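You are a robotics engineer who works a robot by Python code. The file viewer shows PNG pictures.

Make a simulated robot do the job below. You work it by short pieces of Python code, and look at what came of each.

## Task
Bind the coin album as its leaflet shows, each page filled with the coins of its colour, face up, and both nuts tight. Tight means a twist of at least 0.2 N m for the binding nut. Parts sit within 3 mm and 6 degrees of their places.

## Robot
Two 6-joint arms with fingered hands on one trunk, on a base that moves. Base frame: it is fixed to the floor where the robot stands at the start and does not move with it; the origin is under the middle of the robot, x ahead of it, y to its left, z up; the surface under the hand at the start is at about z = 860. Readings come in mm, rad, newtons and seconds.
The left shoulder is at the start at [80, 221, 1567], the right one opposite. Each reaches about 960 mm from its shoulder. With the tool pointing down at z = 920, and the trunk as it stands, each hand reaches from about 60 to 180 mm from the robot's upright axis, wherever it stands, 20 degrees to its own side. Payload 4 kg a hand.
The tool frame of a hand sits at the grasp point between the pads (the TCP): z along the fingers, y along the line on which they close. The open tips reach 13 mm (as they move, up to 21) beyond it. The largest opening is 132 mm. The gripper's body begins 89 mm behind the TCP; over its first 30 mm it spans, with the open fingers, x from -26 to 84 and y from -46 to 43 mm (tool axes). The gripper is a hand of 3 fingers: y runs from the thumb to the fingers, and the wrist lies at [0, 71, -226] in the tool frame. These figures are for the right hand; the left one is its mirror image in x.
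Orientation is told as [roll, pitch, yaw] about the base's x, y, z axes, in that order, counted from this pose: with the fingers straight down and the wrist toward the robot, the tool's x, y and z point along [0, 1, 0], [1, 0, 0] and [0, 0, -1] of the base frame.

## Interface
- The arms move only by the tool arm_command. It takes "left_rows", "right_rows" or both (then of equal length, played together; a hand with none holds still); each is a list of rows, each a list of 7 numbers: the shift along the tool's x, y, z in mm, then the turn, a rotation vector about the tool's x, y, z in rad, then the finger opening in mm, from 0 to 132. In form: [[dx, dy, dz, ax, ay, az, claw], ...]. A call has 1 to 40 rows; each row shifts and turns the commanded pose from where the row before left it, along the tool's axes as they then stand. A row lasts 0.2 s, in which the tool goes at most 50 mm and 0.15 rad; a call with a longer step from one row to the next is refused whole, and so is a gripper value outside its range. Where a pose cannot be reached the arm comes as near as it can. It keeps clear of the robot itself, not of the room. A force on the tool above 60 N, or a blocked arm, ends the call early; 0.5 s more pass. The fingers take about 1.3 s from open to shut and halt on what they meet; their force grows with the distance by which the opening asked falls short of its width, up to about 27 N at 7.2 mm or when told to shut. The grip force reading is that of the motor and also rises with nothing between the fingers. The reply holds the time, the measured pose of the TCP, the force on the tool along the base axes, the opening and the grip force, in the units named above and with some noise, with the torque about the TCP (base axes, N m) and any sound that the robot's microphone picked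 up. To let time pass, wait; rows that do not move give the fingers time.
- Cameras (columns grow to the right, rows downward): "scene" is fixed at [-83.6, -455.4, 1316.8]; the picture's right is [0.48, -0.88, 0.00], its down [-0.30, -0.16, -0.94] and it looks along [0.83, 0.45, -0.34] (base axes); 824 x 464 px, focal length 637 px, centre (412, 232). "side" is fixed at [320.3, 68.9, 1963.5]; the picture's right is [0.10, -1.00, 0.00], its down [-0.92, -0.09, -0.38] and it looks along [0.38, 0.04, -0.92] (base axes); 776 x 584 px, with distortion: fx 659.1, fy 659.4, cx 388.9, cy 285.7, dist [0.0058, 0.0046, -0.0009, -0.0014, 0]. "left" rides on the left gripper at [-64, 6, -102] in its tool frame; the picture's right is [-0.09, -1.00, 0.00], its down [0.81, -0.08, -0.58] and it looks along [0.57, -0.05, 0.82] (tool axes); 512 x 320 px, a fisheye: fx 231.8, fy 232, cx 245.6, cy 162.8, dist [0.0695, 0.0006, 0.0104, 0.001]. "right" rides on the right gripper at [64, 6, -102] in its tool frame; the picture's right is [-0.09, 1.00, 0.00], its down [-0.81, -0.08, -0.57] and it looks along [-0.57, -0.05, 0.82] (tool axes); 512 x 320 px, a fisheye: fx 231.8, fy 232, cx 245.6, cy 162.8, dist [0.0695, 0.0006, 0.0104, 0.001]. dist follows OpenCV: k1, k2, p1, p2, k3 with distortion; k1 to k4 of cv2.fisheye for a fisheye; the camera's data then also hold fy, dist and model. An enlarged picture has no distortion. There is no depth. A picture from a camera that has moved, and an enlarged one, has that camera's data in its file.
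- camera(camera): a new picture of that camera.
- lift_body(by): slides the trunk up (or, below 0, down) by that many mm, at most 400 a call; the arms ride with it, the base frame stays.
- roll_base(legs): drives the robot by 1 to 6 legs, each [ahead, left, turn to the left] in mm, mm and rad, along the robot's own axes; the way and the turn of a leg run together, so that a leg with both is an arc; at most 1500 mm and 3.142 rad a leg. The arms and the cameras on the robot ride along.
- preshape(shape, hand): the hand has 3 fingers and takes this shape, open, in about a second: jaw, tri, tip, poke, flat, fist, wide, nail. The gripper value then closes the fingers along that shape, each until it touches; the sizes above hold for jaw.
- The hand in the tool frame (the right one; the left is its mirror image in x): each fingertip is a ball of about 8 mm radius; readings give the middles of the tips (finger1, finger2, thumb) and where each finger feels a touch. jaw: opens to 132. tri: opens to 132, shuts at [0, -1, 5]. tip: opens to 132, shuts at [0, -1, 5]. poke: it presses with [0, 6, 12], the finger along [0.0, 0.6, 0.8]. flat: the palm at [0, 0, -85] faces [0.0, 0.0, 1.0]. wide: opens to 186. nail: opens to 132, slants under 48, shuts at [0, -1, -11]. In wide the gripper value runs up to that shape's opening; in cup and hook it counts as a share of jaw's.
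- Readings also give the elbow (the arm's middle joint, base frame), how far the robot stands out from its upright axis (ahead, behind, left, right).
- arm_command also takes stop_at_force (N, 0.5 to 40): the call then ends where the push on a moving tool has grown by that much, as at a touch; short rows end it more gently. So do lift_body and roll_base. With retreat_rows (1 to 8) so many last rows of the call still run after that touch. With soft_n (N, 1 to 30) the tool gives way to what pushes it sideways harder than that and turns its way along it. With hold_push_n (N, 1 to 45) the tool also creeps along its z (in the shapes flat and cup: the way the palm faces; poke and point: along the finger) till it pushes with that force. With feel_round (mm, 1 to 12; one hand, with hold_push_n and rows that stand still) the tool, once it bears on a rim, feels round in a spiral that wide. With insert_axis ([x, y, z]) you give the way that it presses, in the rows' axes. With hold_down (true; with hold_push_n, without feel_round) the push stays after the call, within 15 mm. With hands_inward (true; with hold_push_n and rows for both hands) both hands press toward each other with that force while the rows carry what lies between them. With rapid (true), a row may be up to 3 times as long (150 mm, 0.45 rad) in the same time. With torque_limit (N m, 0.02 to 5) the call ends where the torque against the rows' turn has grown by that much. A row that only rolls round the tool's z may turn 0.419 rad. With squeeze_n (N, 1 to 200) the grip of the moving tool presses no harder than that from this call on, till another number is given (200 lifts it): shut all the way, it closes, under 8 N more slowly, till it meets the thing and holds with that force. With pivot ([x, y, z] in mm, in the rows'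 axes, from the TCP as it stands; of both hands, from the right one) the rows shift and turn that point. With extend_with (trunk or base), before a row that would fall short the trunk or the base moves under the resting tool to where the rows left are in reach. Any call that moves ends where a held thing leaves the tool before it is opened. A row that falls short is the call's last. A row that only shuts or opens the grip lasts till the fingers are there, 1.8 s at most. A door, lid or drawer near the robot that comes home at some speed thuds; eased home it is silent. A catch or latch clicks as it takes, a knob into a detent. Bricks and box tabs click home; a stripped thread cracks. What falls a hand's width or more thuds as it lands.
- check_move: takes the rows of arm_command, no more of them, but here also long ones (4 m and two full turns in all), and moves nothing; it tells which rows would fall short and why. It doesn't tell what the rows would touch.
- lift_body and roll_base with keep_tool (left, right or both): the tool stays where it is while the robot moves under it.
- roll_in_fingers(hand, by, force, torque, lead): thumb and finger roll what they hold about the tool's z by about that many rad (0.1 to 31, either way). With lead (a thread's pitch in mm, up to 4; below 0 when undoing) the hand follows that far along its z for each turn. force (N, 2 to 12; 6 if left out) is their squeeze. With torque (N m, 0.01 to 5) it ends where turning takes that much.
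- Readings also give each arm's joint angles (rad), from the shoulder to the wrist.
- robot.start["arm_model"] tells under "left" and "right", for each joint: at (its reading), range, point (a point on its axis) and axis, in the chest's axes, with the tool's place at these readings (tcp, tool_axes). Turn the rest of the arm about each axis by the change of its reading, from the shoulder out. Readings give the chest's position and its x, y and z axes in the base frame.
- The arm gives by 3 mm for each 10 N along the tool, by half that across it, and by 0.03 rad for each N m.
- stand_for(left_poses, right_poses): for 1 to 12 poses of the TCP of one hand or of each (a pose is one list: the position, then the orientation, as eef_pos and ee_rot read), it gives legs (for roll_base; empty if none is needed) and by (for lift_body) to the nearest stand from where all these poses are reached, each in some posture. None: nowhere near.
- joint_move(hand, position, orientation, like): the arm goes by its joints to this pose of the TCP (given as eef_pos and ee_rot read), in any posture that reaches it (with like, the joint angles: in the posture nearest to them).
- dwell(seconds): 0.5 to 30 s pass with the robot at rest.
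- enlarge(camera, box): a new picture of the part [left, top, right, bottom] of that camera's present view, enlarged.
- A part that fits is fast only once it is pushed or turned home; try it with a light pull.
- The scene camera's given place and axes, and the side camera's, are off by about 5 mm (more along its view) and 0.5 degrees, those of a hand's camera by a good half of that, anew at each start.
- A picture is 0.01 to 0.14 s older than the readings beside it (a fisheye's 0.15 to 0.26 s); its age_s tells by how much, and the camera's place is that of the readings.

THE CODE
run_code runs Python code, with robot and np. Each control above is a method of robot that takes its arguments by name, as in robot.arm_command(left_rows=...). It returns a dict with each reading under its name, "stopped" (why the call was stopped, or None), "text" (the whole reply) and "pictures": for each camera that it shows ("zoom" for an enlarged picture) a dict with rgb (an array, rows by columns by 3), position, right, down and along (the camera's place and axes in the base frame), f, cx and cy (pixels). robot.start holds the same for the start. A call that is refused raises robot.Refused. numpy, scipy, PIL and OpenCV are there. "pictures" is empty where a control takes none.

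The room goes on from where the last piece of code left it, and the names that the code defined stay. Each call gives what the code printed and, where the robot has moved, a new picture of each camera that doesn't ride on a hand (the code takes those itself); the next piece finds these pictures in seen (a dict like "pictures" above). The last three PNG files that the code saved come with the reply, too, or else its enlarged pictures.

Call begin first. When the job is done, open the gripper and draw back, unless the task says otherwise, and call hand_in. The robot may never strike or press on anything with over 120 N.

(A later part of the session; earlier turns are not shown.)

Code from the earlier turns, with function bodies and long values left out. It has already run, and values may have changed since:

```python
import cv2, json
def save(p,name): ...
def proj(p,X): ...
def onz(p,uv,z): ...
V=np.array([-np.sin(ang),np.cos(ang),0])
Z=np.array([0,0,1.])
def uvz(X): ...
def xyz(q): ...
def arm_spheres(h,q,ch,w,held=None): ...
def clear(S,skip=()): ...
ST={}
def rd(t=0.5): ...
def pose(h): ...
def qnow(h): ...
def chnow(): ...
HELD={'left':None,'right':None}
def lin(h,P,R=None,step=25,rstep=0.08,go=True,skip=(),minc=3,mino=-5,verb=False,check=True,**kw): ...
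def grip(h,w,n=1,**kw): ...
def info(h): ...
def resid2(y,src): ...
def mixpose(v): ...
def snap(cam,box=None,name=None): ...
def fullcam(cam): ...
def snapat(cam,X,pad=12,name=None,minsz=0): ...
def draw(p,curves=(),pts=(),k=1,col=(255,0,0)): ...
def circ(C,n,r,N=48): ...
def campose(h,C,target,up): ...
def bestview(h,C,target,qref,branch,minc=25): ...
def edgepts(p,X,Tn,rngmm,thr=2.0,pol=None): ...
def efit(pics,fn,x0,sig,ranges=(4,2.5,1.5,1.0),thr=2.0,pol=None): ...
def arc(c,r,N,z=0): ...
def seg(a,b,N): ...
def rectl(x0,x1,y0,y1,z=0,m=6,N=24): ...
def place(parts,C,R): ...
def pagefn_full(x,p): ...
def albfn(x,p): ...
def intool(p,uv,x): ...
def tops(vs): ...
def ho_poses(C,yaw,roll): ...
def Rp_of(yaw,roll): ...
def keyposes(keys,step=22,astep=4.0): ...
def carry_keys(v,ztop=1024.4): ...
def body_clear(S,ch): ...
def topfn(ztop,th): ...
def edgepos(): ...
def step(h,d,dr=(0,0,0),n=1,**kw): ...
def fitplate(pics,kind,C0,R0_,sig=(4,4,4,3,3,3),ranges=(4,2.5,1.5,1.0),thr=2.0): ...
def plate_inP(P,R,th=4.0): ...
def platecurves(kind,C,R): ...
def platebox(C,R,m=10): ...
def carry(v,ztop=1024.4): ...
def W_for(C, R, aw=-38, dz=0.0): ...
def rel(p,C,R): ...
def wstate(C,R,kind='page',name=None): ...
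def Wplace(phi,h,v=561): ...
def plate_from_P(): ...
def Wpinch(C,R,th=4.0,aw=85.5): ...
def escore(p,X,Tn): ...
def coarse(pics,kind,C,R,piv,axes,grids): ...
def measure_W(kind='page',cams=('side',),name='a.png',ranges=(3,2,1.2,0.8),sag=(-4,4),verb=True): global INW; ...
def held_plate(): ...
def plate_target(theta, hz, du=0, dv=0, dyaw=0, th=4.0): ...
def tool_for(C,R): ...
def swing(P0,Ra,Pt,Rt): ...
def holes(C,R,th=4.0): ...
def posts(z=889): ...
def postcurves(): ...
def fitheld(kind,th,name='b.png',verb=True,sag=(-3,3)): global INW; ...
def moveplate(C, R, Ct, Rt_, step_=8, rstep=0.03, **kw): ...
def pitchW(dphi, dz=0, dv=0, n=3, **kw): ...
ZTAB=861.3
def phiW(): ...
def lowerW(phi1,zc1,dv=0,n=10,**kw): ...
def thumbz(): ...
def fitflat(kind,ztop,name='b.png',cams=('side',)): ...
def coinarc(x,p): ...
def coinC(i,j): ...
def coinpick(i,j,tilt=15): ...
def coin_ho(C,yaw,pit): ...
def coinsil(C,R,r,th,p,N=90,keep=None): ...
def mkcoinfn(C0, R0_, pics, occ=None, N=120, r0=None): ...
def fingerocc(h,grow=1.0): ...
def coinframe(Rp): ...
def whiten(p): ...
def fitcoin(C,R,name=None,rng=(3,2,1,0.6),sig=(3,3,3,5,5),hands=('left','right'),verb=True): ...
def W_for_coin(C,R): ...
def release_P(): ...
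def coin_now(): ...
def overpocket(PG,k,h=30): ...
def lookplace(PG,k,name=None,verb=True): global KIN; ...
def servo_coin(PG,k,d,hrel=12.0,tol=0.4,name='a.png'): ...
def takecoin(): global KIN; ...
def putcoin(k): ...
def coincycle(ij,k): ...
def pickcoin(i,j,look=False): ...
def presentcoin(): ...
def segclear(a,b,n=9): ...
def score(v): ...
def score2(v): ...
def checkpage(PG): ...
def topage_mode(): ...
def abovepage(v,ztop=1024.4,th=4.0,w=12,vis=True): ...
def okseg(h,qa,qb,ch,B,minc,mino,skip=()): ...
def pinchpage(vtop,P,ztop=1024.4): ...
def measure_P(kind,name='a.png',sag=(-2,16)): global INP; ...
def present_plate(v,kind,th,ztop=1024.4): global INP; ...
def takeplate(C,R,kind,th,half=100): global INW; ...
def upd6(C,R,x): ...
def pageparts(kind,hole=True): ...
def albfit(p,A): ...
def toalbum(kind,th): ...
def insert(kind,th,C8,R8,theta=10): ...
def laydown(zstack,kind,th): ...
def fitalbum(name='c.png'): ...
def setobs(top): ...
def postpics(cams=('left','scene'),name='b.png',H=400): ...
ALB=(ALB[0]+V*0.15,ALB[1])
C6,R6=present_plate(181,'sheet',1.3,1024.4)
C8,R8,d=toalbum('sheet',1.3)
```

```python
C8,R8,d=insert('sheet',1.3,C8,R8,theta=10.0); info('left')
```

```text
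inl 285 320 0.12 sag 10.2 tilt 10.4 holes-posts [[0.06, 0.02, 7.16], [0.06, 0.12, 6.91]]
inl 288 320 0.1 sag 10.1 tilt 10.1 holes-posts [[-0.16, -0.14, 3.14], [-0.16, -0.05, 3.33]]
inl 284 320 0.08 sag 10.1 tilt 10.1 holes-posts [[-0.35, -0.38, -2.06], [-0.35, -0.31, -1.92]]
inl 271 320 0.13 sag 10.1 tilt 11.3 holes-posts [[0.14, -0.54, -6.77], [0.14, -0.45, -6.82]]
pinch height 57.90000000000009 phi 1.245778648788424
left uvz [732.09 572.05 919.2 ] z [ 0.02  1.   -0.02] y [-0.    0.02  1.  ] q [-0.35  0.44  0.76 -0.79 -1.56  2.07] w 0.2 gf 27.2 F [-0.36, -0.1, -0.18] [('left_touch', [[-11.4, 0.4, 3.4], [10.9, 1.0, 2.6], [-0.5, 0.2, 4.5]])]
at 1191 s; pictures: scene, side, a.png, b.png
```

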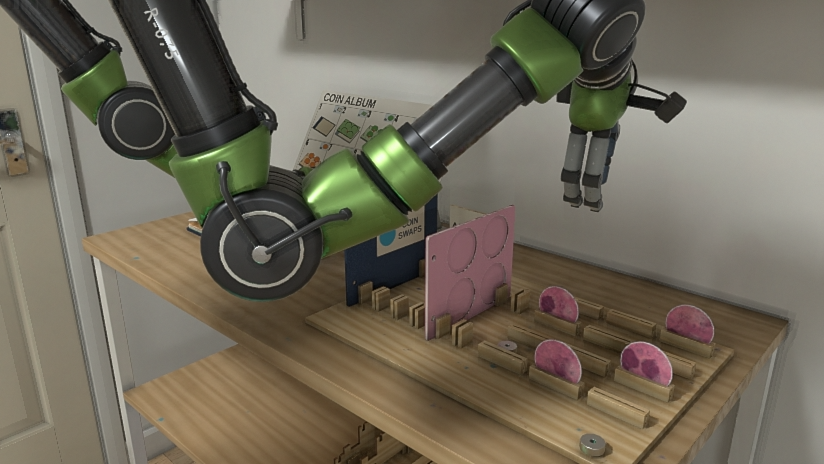

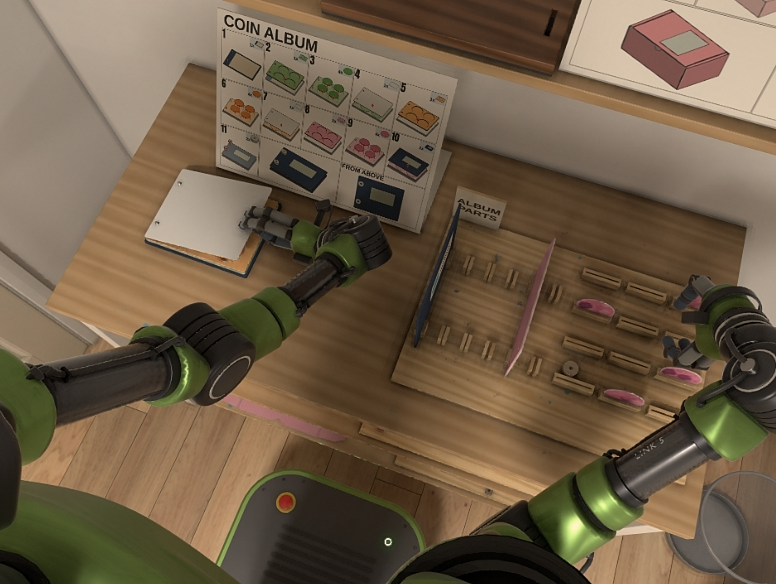

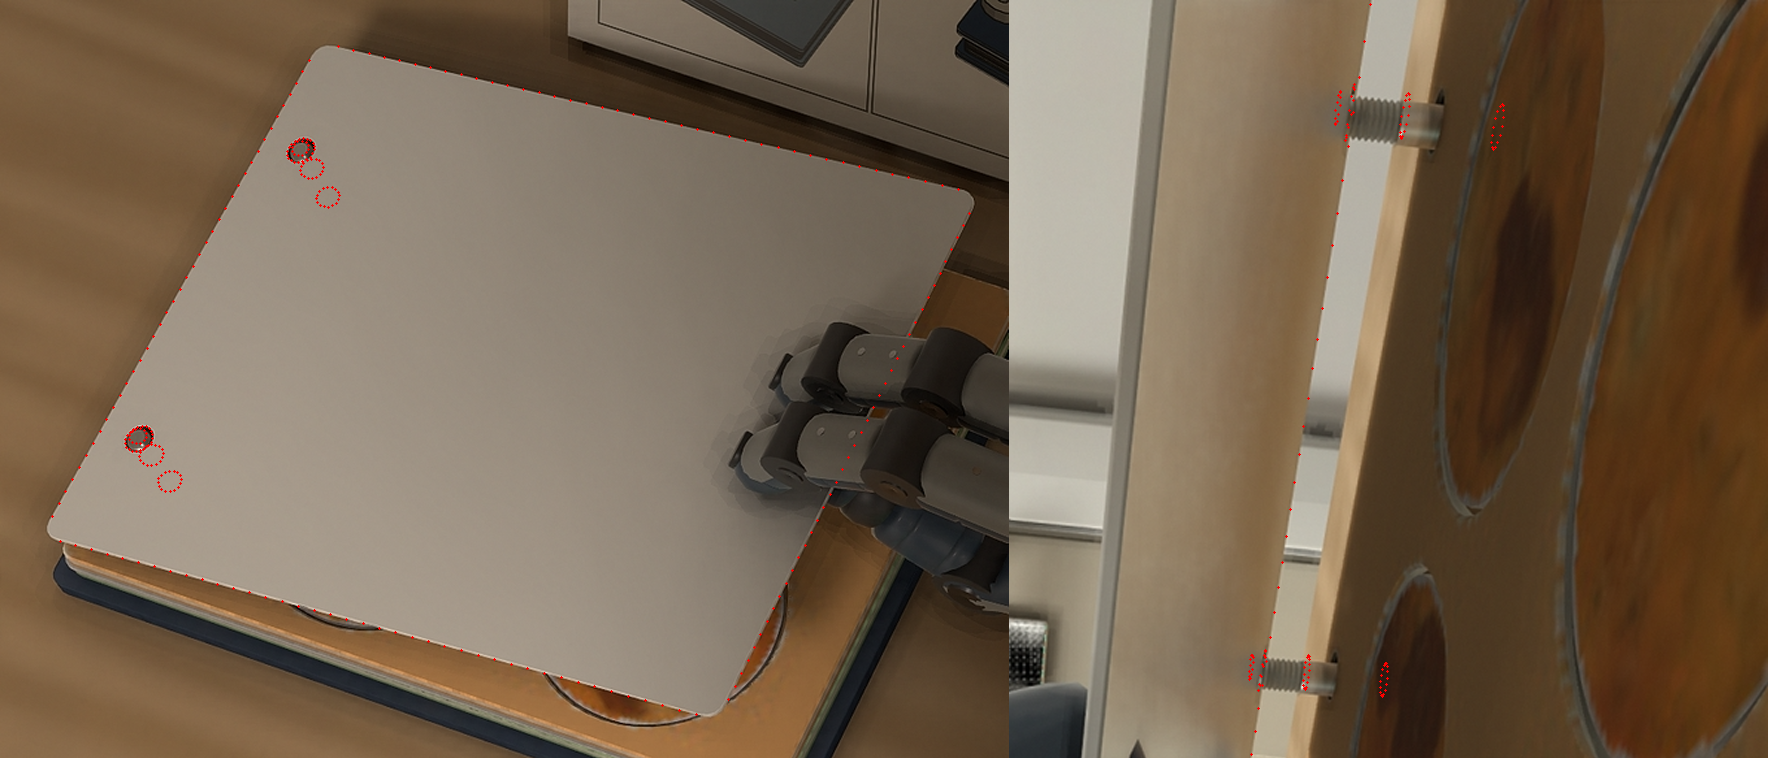

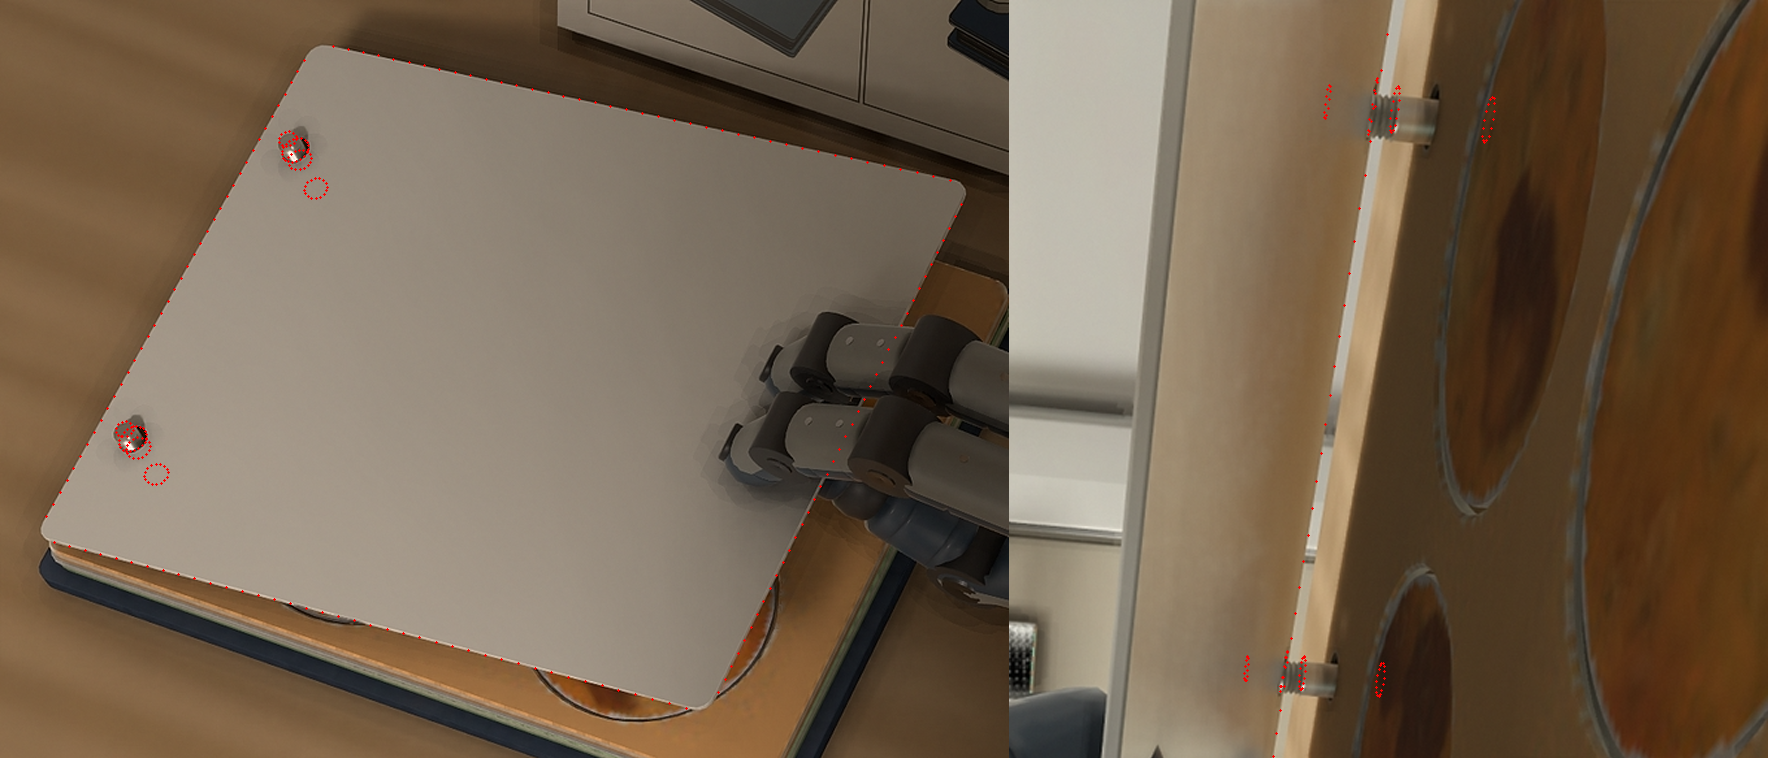

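```python
def albwatch():
    X=ALB[0]+ALB[1]@np.array([-60,-80.6,0]); Y=ALB[0]+ALB[1]@np.array([-103.5,-80.6,0])
    return snapat('side',np.array([Y+xyz([-20,20,0]),Y+xyz([-20,-20,0]),Y+xyz([10,20,0]),Y+xyz([10,-20,0])]),1)
def albshift(p0,p1):
    # shift of the back cover's near left corner (bottom edges) between two equal zooms
    Y=ALB[0]+ALB[1]@np.array([-103.5,-80.6,0])-Z*4; c=proj(p0,Y[None])[0]
    m=lambda p: cv2.GaussianBlur((p['rgb'][...,2].astype(np.float32)-p['rgb'][...,0]>-5).astype(np.float32)*(p['rgb'].max(2)<75),(0,0),1.5)
    a,b=m(p0),m(p1); x0,y0=int(c[0])-45,int(c[1])-18; T=a[y0:y0+70,x0:x0+95]
    r=cv2.matchTemplate(b,T,cv2.TM_SQDIFF); j,i=np.unravel_index(r.argmin(),r.shape)
    return uvz(onz(p0,c+[i-x0,j-y0],Y[2])-onz(p0,c,Y[2]))[:2].round(1)
def laydown2(zstack,kind,th,C8,R8,half=100,w1=10,w2=14,dv1=-2.5,dv2=-2.5):
    HELD['left']=None; p0=albwatch()
    ez=(C8+R8@np.array([-half,0,-th]))[2]-zstack; dphi=max(0.3,np.degrees((ez-3.0)/(half*2-15))+0.4); print('edge over stack',ez,'pitch',dphi)
    tl=np.arcsin(R8[2,0]); dv=175*(np.cos(tl)-np.cos(tl+np.radians(dphi-0.4)))
    r=pitchW(dphi,-3.0,dv,stop_at_force=3); assert not r['stopped']; rd(); print('pitched',albshift(p0,albwatch()),ST['left_mean force'])
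    grip('left',w1,n=2); rd(); print('opened',phiW(),thumbz()-ZTAB,albshift(p0,albwatch())); a0=snap('left',[130,40,400,310])['rgb']
    r=lowerW(18,max(ZTAB+30,zstack+17),dv=dv1,n=6,stop_at_force=3); assert not r['stopped']; rd(); print('low1',albshift(p0,albwatch()),ST.get('left_touch'))
    grip('left',w2,n=1); a1=snap('left',[130,40,400,310])['rgb']
    r=lowerW(34,zstack+12.2,dv=dv2,n=7,stop_at_force=3); assert not r['stopped']; rd(); print('low2',phiW(),thumbz()-zstack,albshift(p0,albwatch()),ST.get('left_touch'))
    a=snap('left',[130,40,400,310])['rgb']
    step('left',-V*14,n=7,stop_at_force=4); rd(); b=snap('left',[130,40,400,310])['rgb']; print('out1',albshift(p0,albwatch()))
    step('left',-V*18,n=11,stop_at_force=4); rd(); c=snap('left',[130,40,400,310])['rgb']; info('left'); print('out2',albshift(p0,albwatch()))
    save(np.vstack([np.hstack([a0,a1,a]),np.hstack([b,c,c*0])]),'a.png')
    step('left',-V*15+Z*40,n=4); P,R=pose('left'); lin('left',P+xyz([-20,-80,80])); rd()
    return fitflat(kind,zstack+th)
p0=albwatch(); print(albshift(p0,albwatch())); save(p0['rgb'],'c.png')
```

```text
[0. 0.]
at 1191 s; pictures: c.png
```

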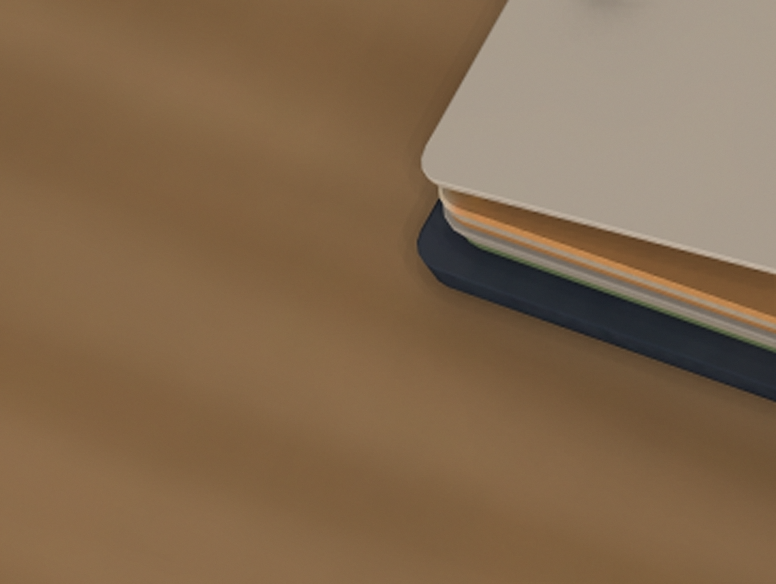

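```python
CS2,RS2=laydown2(873.8,'sheet',1.3,C8,R8); print(uvz(CS2))
```

```text
edge over stack 7.347786605098918 pitch 1.7465395821388126
pitched [0. 0.] [-0.03, 0.02, 0.08]
opened 2.7907886221445644 43.33794146822004 [0. 0.]
low1 [0. 0.] None
low2 34.12721524591171 11.963915772672408 [0. 0.] None
out1 [0. 0.]
left uvz [731.4  542.77 900.6 ] z [ 0.02  0.83 -0.56] y [-0.    0.56  0.83] q [-0.26  0.29  1.26 -0.27 -1.61  1.82] w 14.6 gf 0.2 F [0.07, -0.14, 0.12] []
out2 [0. 0.]
flat [-0.96 -0.7   0.19  0.35  0.49 -0.55] 141 200 0.24
[731.87 655.79 875.29]
at 1208 s; pictures: scene, side, a.png, b.png
```

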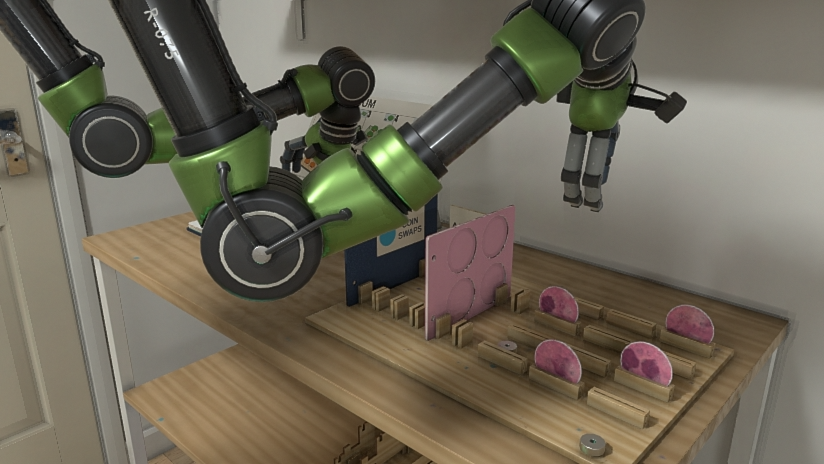

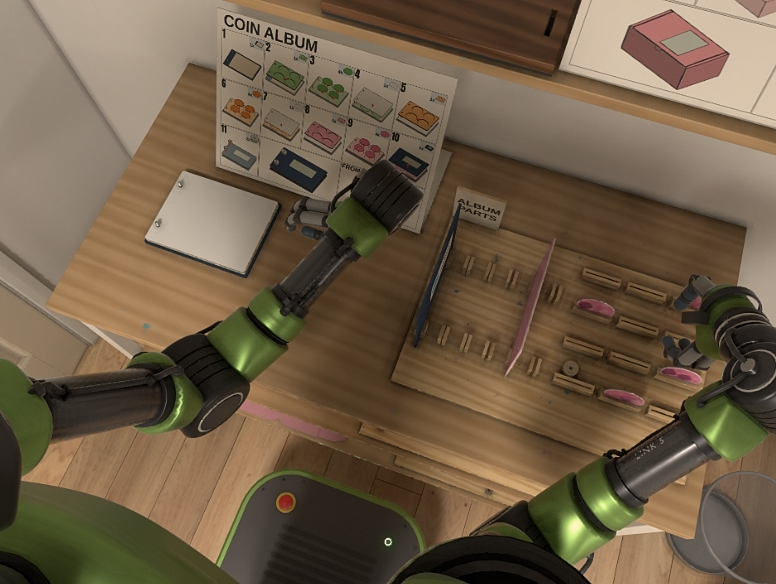

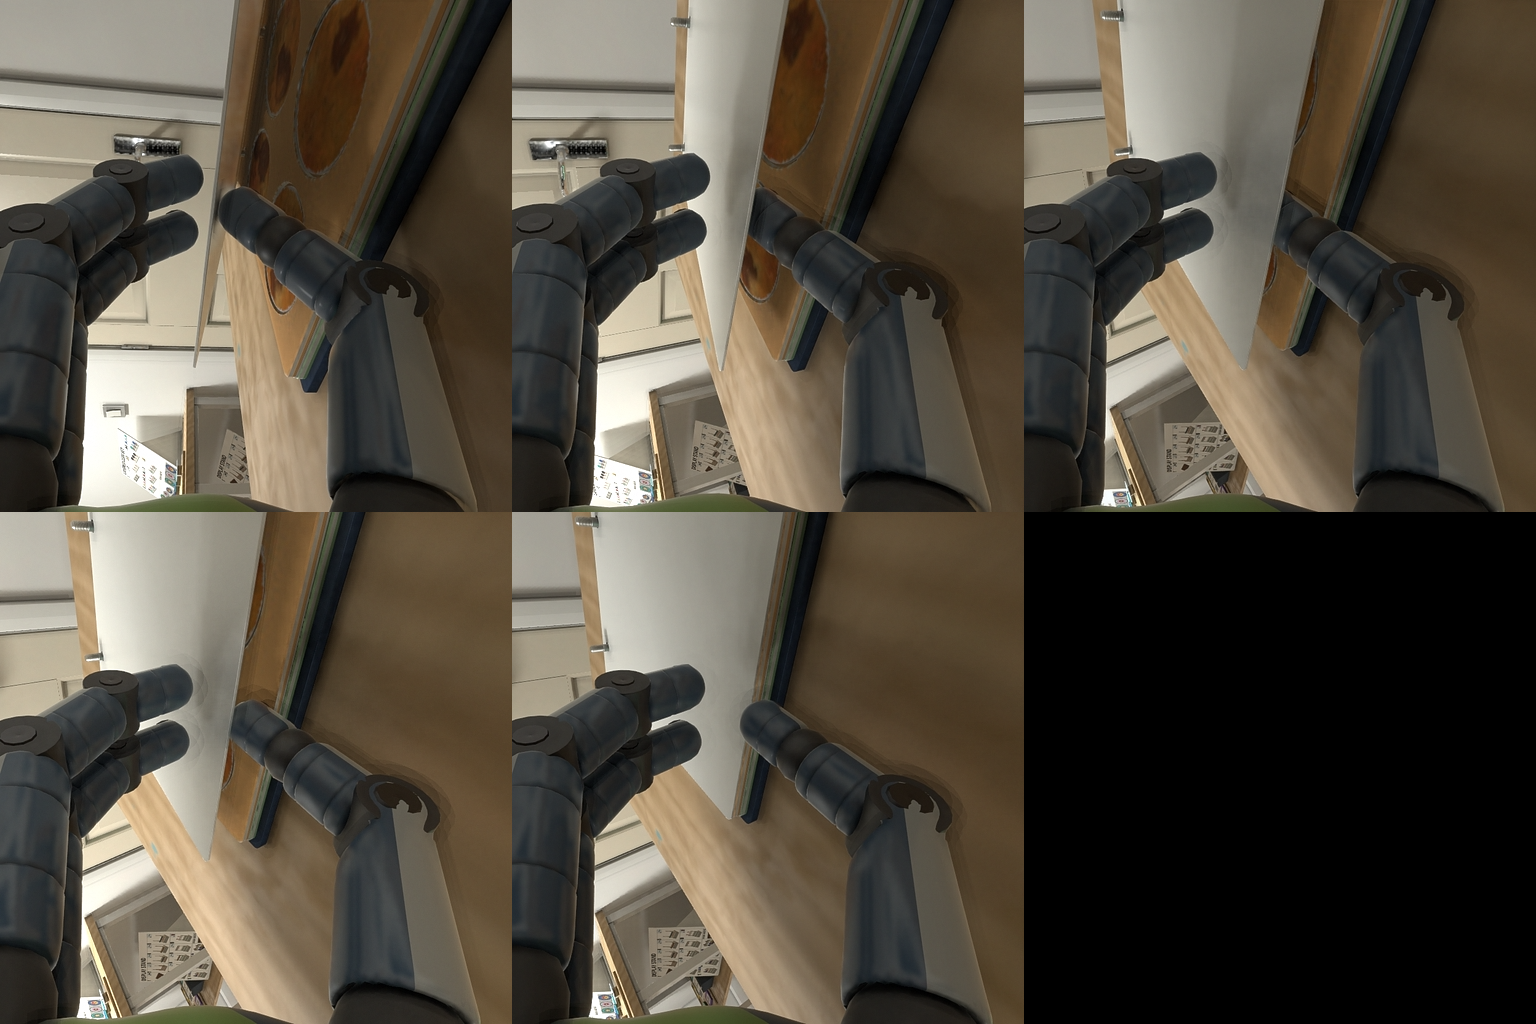

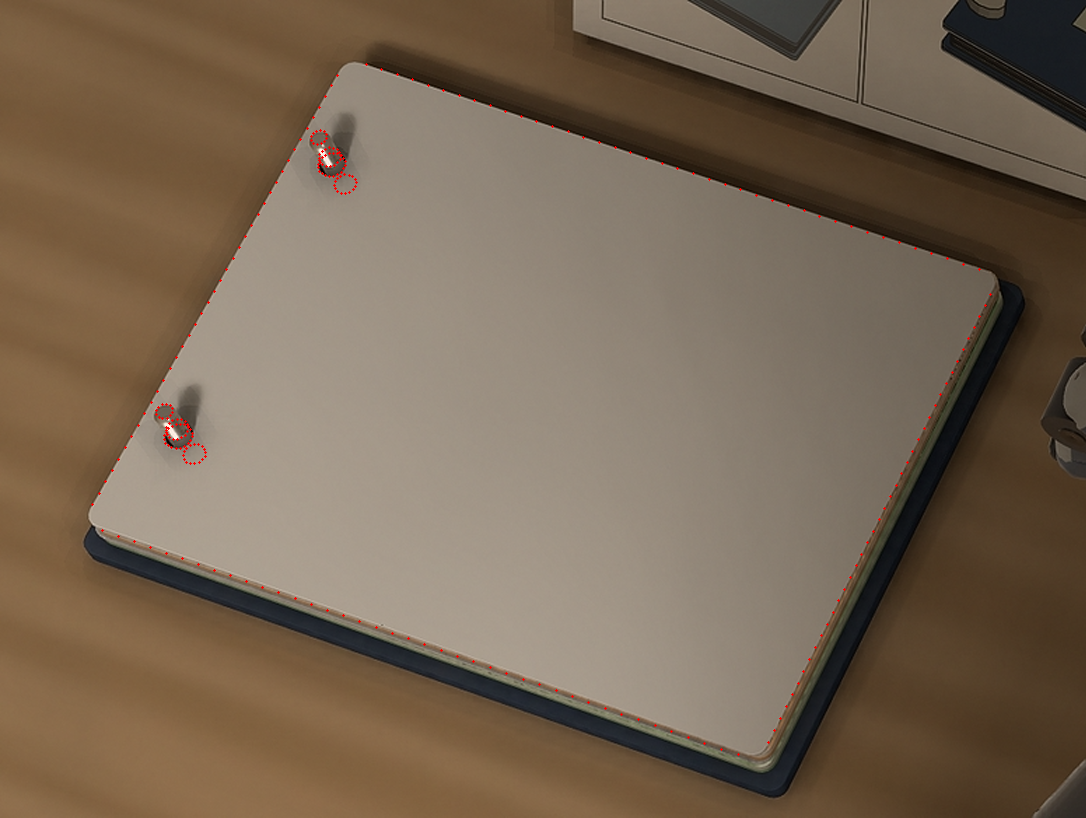

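```python
setobs(875.2)
S=arm_spheres('right',qnow('right'),chnow(),36,None); S2=S.copy(); S2[:,2]+=90; print(clear(S2,()))
assert clear(S2,())[0]>20
topage_mode(); x,P=abovepage(61,1024.4,4.0,w=11)
```

```text
(106.0, 'shelf', 16)
jgo left 18 {'room': (76.8, 'shelf', 3), 'other': (307.4, (19, 18)), 'body': 35.8, 'margin': 0.07, 'minJ6': 0.9}
jgo right 17 {'room': (28.4, 'pages', 14), 'other': (314.9, (18, 18)), 'body': 127.6, 'margin': 0.14, 'minJ6': 1.52}
[61.06 -0.96] 56 0.6 tcp [ 737.99   60.21 1042.97] tips [47.65 46.79 75.72]
at 1222 s; pictures: scene, side, c.png
```

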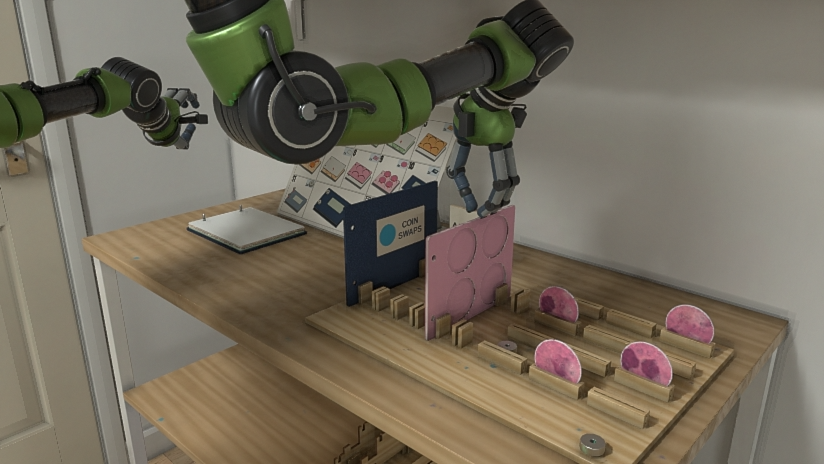

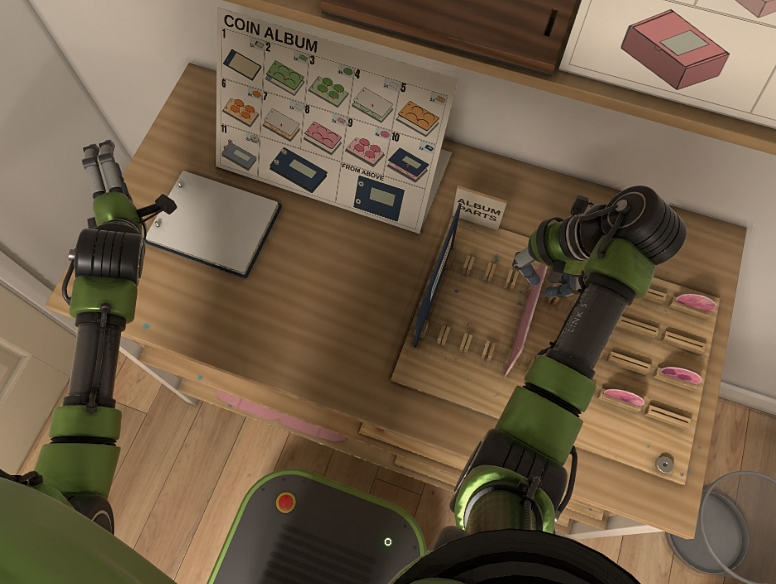

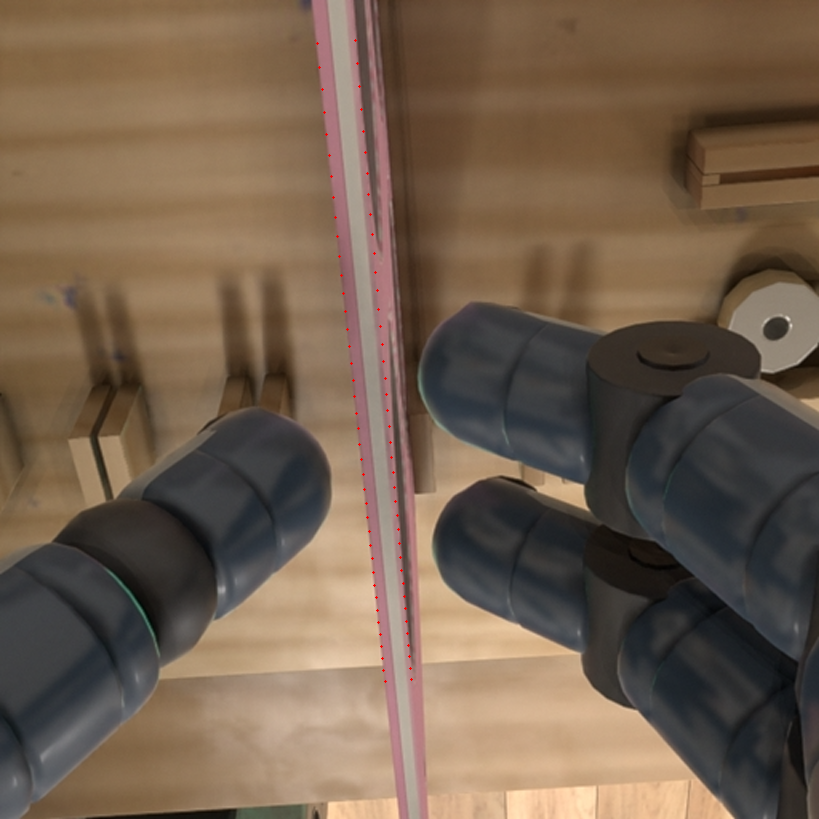

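```python
pinchpage(x[0],P,1024.4); import shutil; shutil.copy('a.png','c.png')
C6,R6=present_plate(61,'page',4.0,1024.4)
```

```text
right uvz [ 738.42   60.57 1016.6 ] z [ 0.  0. -1.] y [ 0. -1. -0.] q [ 0.18  0.3   1.46 -2.43  1.83 -1.6 ] w 2.0 gf 27.3 F [0.28, -0.39, 0.03] [('right_touch', [[12.6, 1.9, 4.9], [-11.0, 2.3, 3.4], [0.5, -2.0, 3.2]])]
right uvz [ 738.61   60.61 1067.2 ] z [ 0.  0. -1.] y [ 0. -1. -0.] q [ 0.18  0.32  1.57 -2.4   1.93 -1.5 ] w 2.0 gf 27.5 F [-0.34, 0.11, -0.85] [('right_touch', [[11.8, 1.9, 3.7], [-11.6, 1.8, 3.6], [-0.2, -2.1, 2.0]])]
{'room': (24.5, 'blocks', 26), 'other': (313.8, (44, 18)), 'body': 124.6, 'margin': 0.08, 'minJ6': 1.84} {'room': (23.5, 'pages', 24), 'other': (86.6, (24, 3)), 'body': 68.5, 'margin': 0.09, 'minJ6': 1.0}
right uvz [ 693.37  331.64 1194.6 ] z [ 0.07  0.86 -0.51] y [-1.    0.08  0.  ] q [-0.18 -0.01  2.04 -2.55  1.    0.64] w 1.5 gf 27.3 F [0.3, 0.57, -0.58] [('right_touch', [[11.4, 1.8, 4.1], [-11.8, 2.6, 4.3], [0.7, -2.0, 4.6]])]
right uvz [ 765.65  351.3  1125.  ] z [0.01 1.   0.08] y [-0.   -0.08  1.  ] q [-0.08  0.36  1.16 -2.19  1.48  1.58] w 1.5 gf 26.5 F [0.13, -0.17, -0.6] [('right_touch', [[12.4, 1.4, 4.2], [-12.0, 2.3, 4.2], [0.3, -3.0, 4.1]])]
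coarse (np.float64(7.0), np.float64(2.0)) [ 0.79  0.28  0.55 -1.11  0.28 -0.15] 272 344 0.44 tips on page [[22.2, 66.1, 4.9], [-0.7, 66.5, 5.0], [11.0, 66.7, -9.7]]
at 1252 s; pictures: scene, side, c.png, a.png
```

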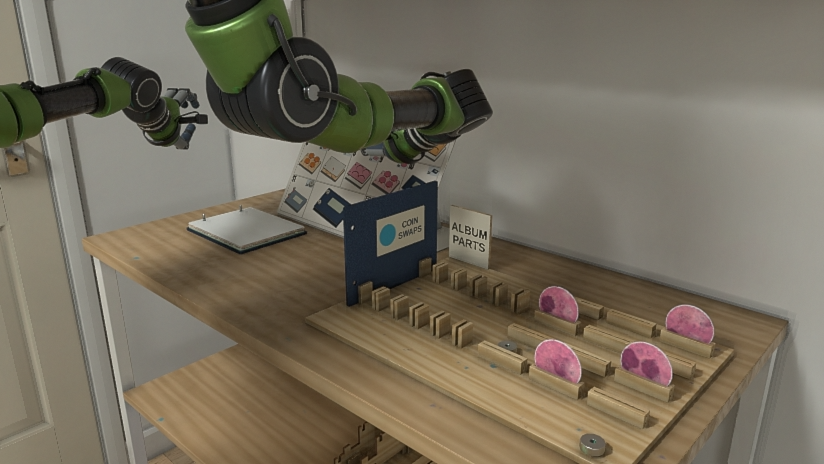

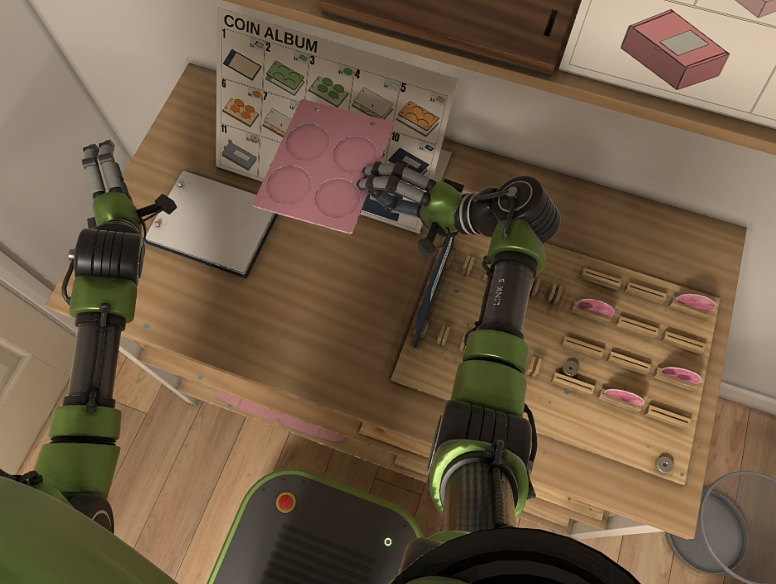

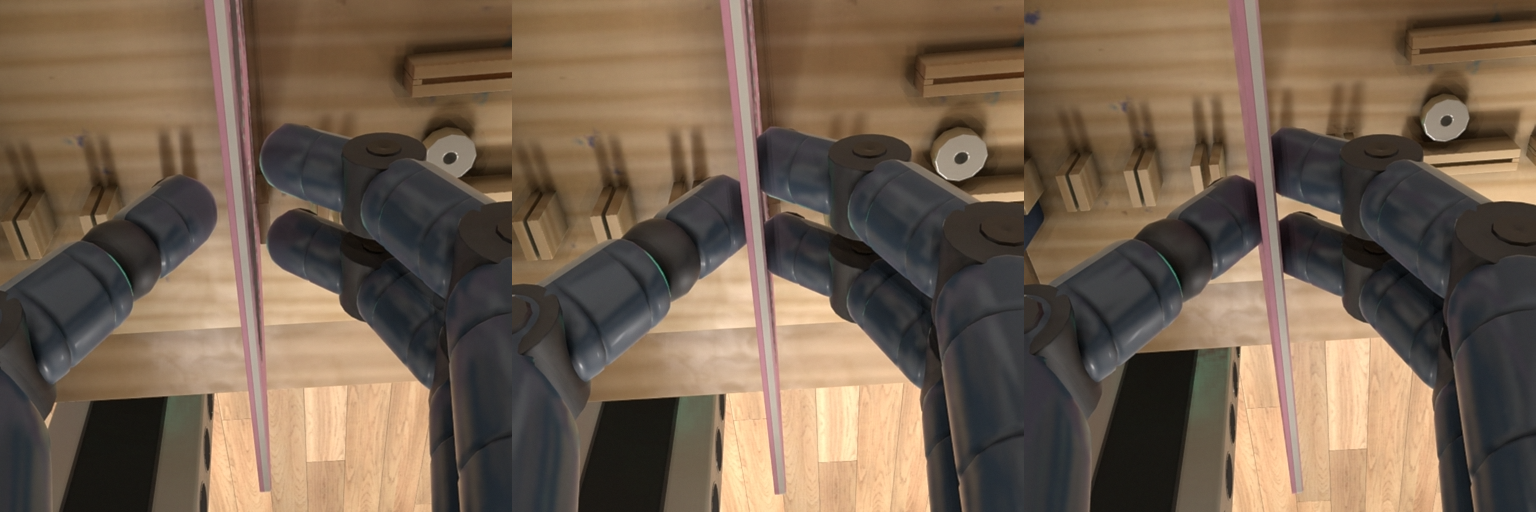

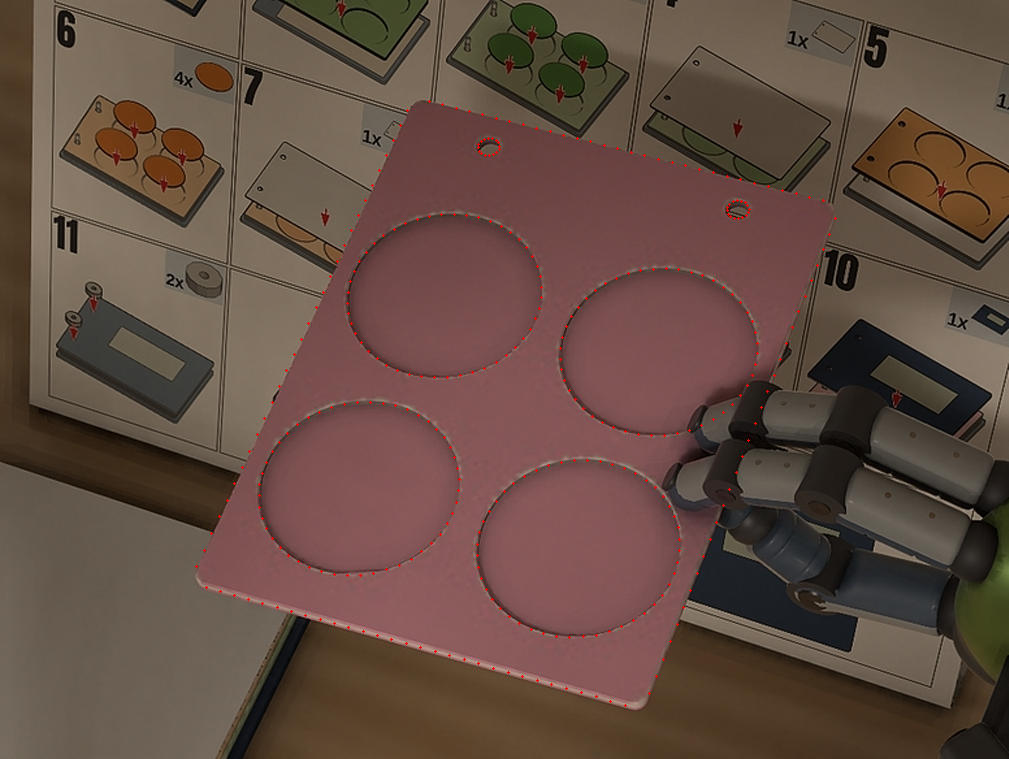

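```python
C7,R7=takeplate(C6,R6,'page',4.0); info('left')
```

```text
height fix -0.37535199379209505
edge fix [-0.35  1.64] 48
left uvz [ 685.06  418.48 1123.  ] z [1.   0.02 0.  ] y [-0.    0.03  1.  ] q [-0.48 -0.41  2.05 -0.48 -0.88  0.69] w 1.9 gf 27.4 F [0.82, -1.08, -0.41] [('left_touch', [[-11.9, 3.1, 6.5], [11.5, 1.3, 5.6], [0.5, -1.1, 3.2]])]
coarse (np.float64(16.5), np.float64(0.0)) [ 0.54  0.59  1.04  0.43 -0.2  -0.22] 298 344 0.24 sag deg 16.61 tips on page [[86.8, 12.7, 5.8], [86.2, -12.0, 4.7], [86.1, 0.2, -10.0]]
left uvz [ 684.34  418.5  1122.9 ] z [1.   0.02 0.  ] y [-0.    0.03  1.  ] q [-0.48 -0.41  2.05 -0.48 -0.88  0.69] w 2.7 gf 27.1 F [0.29, -0.1, -0.51] [('left_touch', [[-11.7, 2.7, 3.1], [11.4, 3.0, 3.3], [0.3, -1.1, 4.7]])]
at 1270 s; pictures: scene, side, b.png, a.png
```

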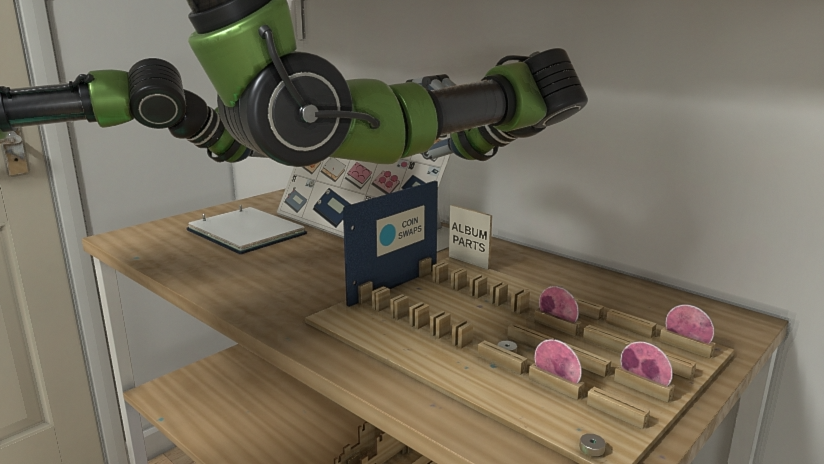

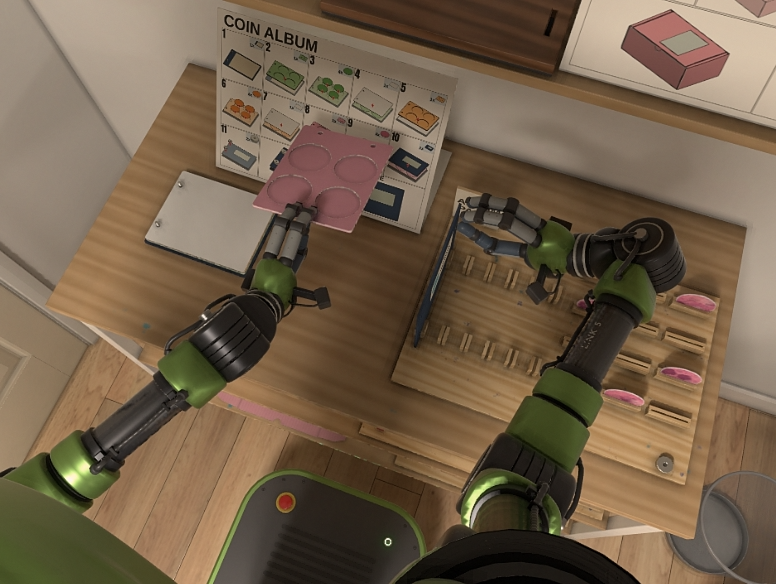

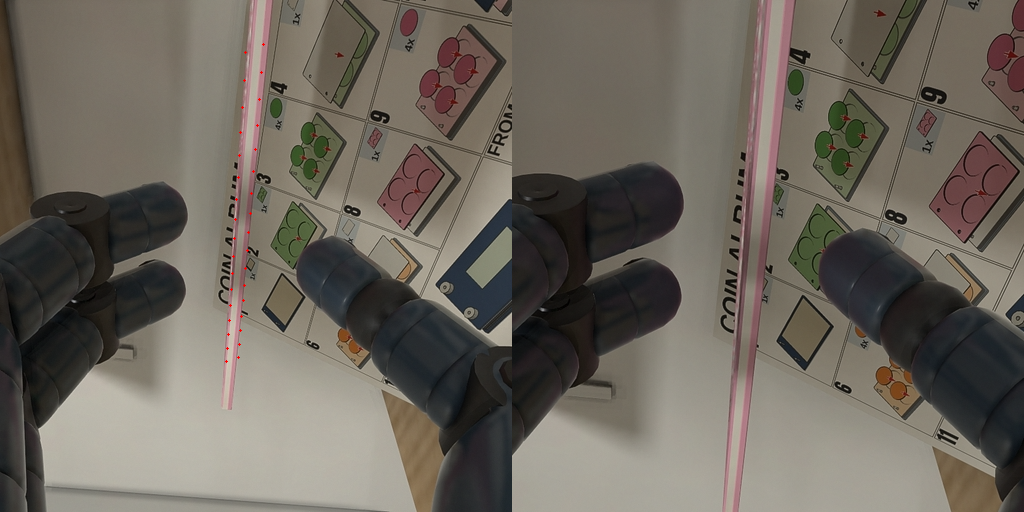

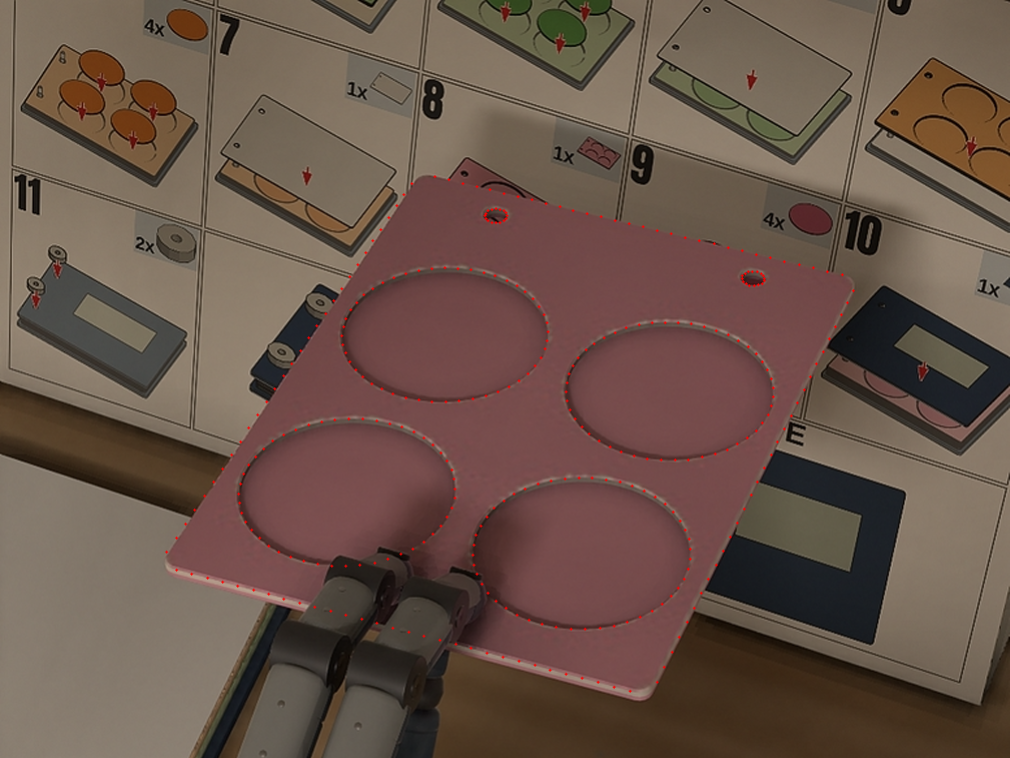

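```python
C8,R8,d=toalbum('page',4.0); info('left')
```

```text
{'room': (17.6, 'album', 16), 'other': (214.1, (3, 20)), 'body': 54.0, 'margin': 0.2, 'minJ6': 1.24}
inl 422 464 0.22 sag 12.9 tilt 6.7 holes-posts [[1.38, 3.22, 31.15], [1.36, 2.17, 30.54]]
left uvz [731.93 569.02 944.  ] z [0.02 0.99 0.11] y [ 0.02 -0.11  0.99] q [-0.37  0.48  0.69 -0.89 -1.63  2.09] w 1.4 gf 27.0 F [0.0, 0.09, 0.16] [('left_touch', [[-12.4, 2.4, 3.1], [11.3, 1.7, 3.7], [-0.3, -2.9, 4.2]])]
at 1293 s; pictures: scene, side, c.png, b.png
```

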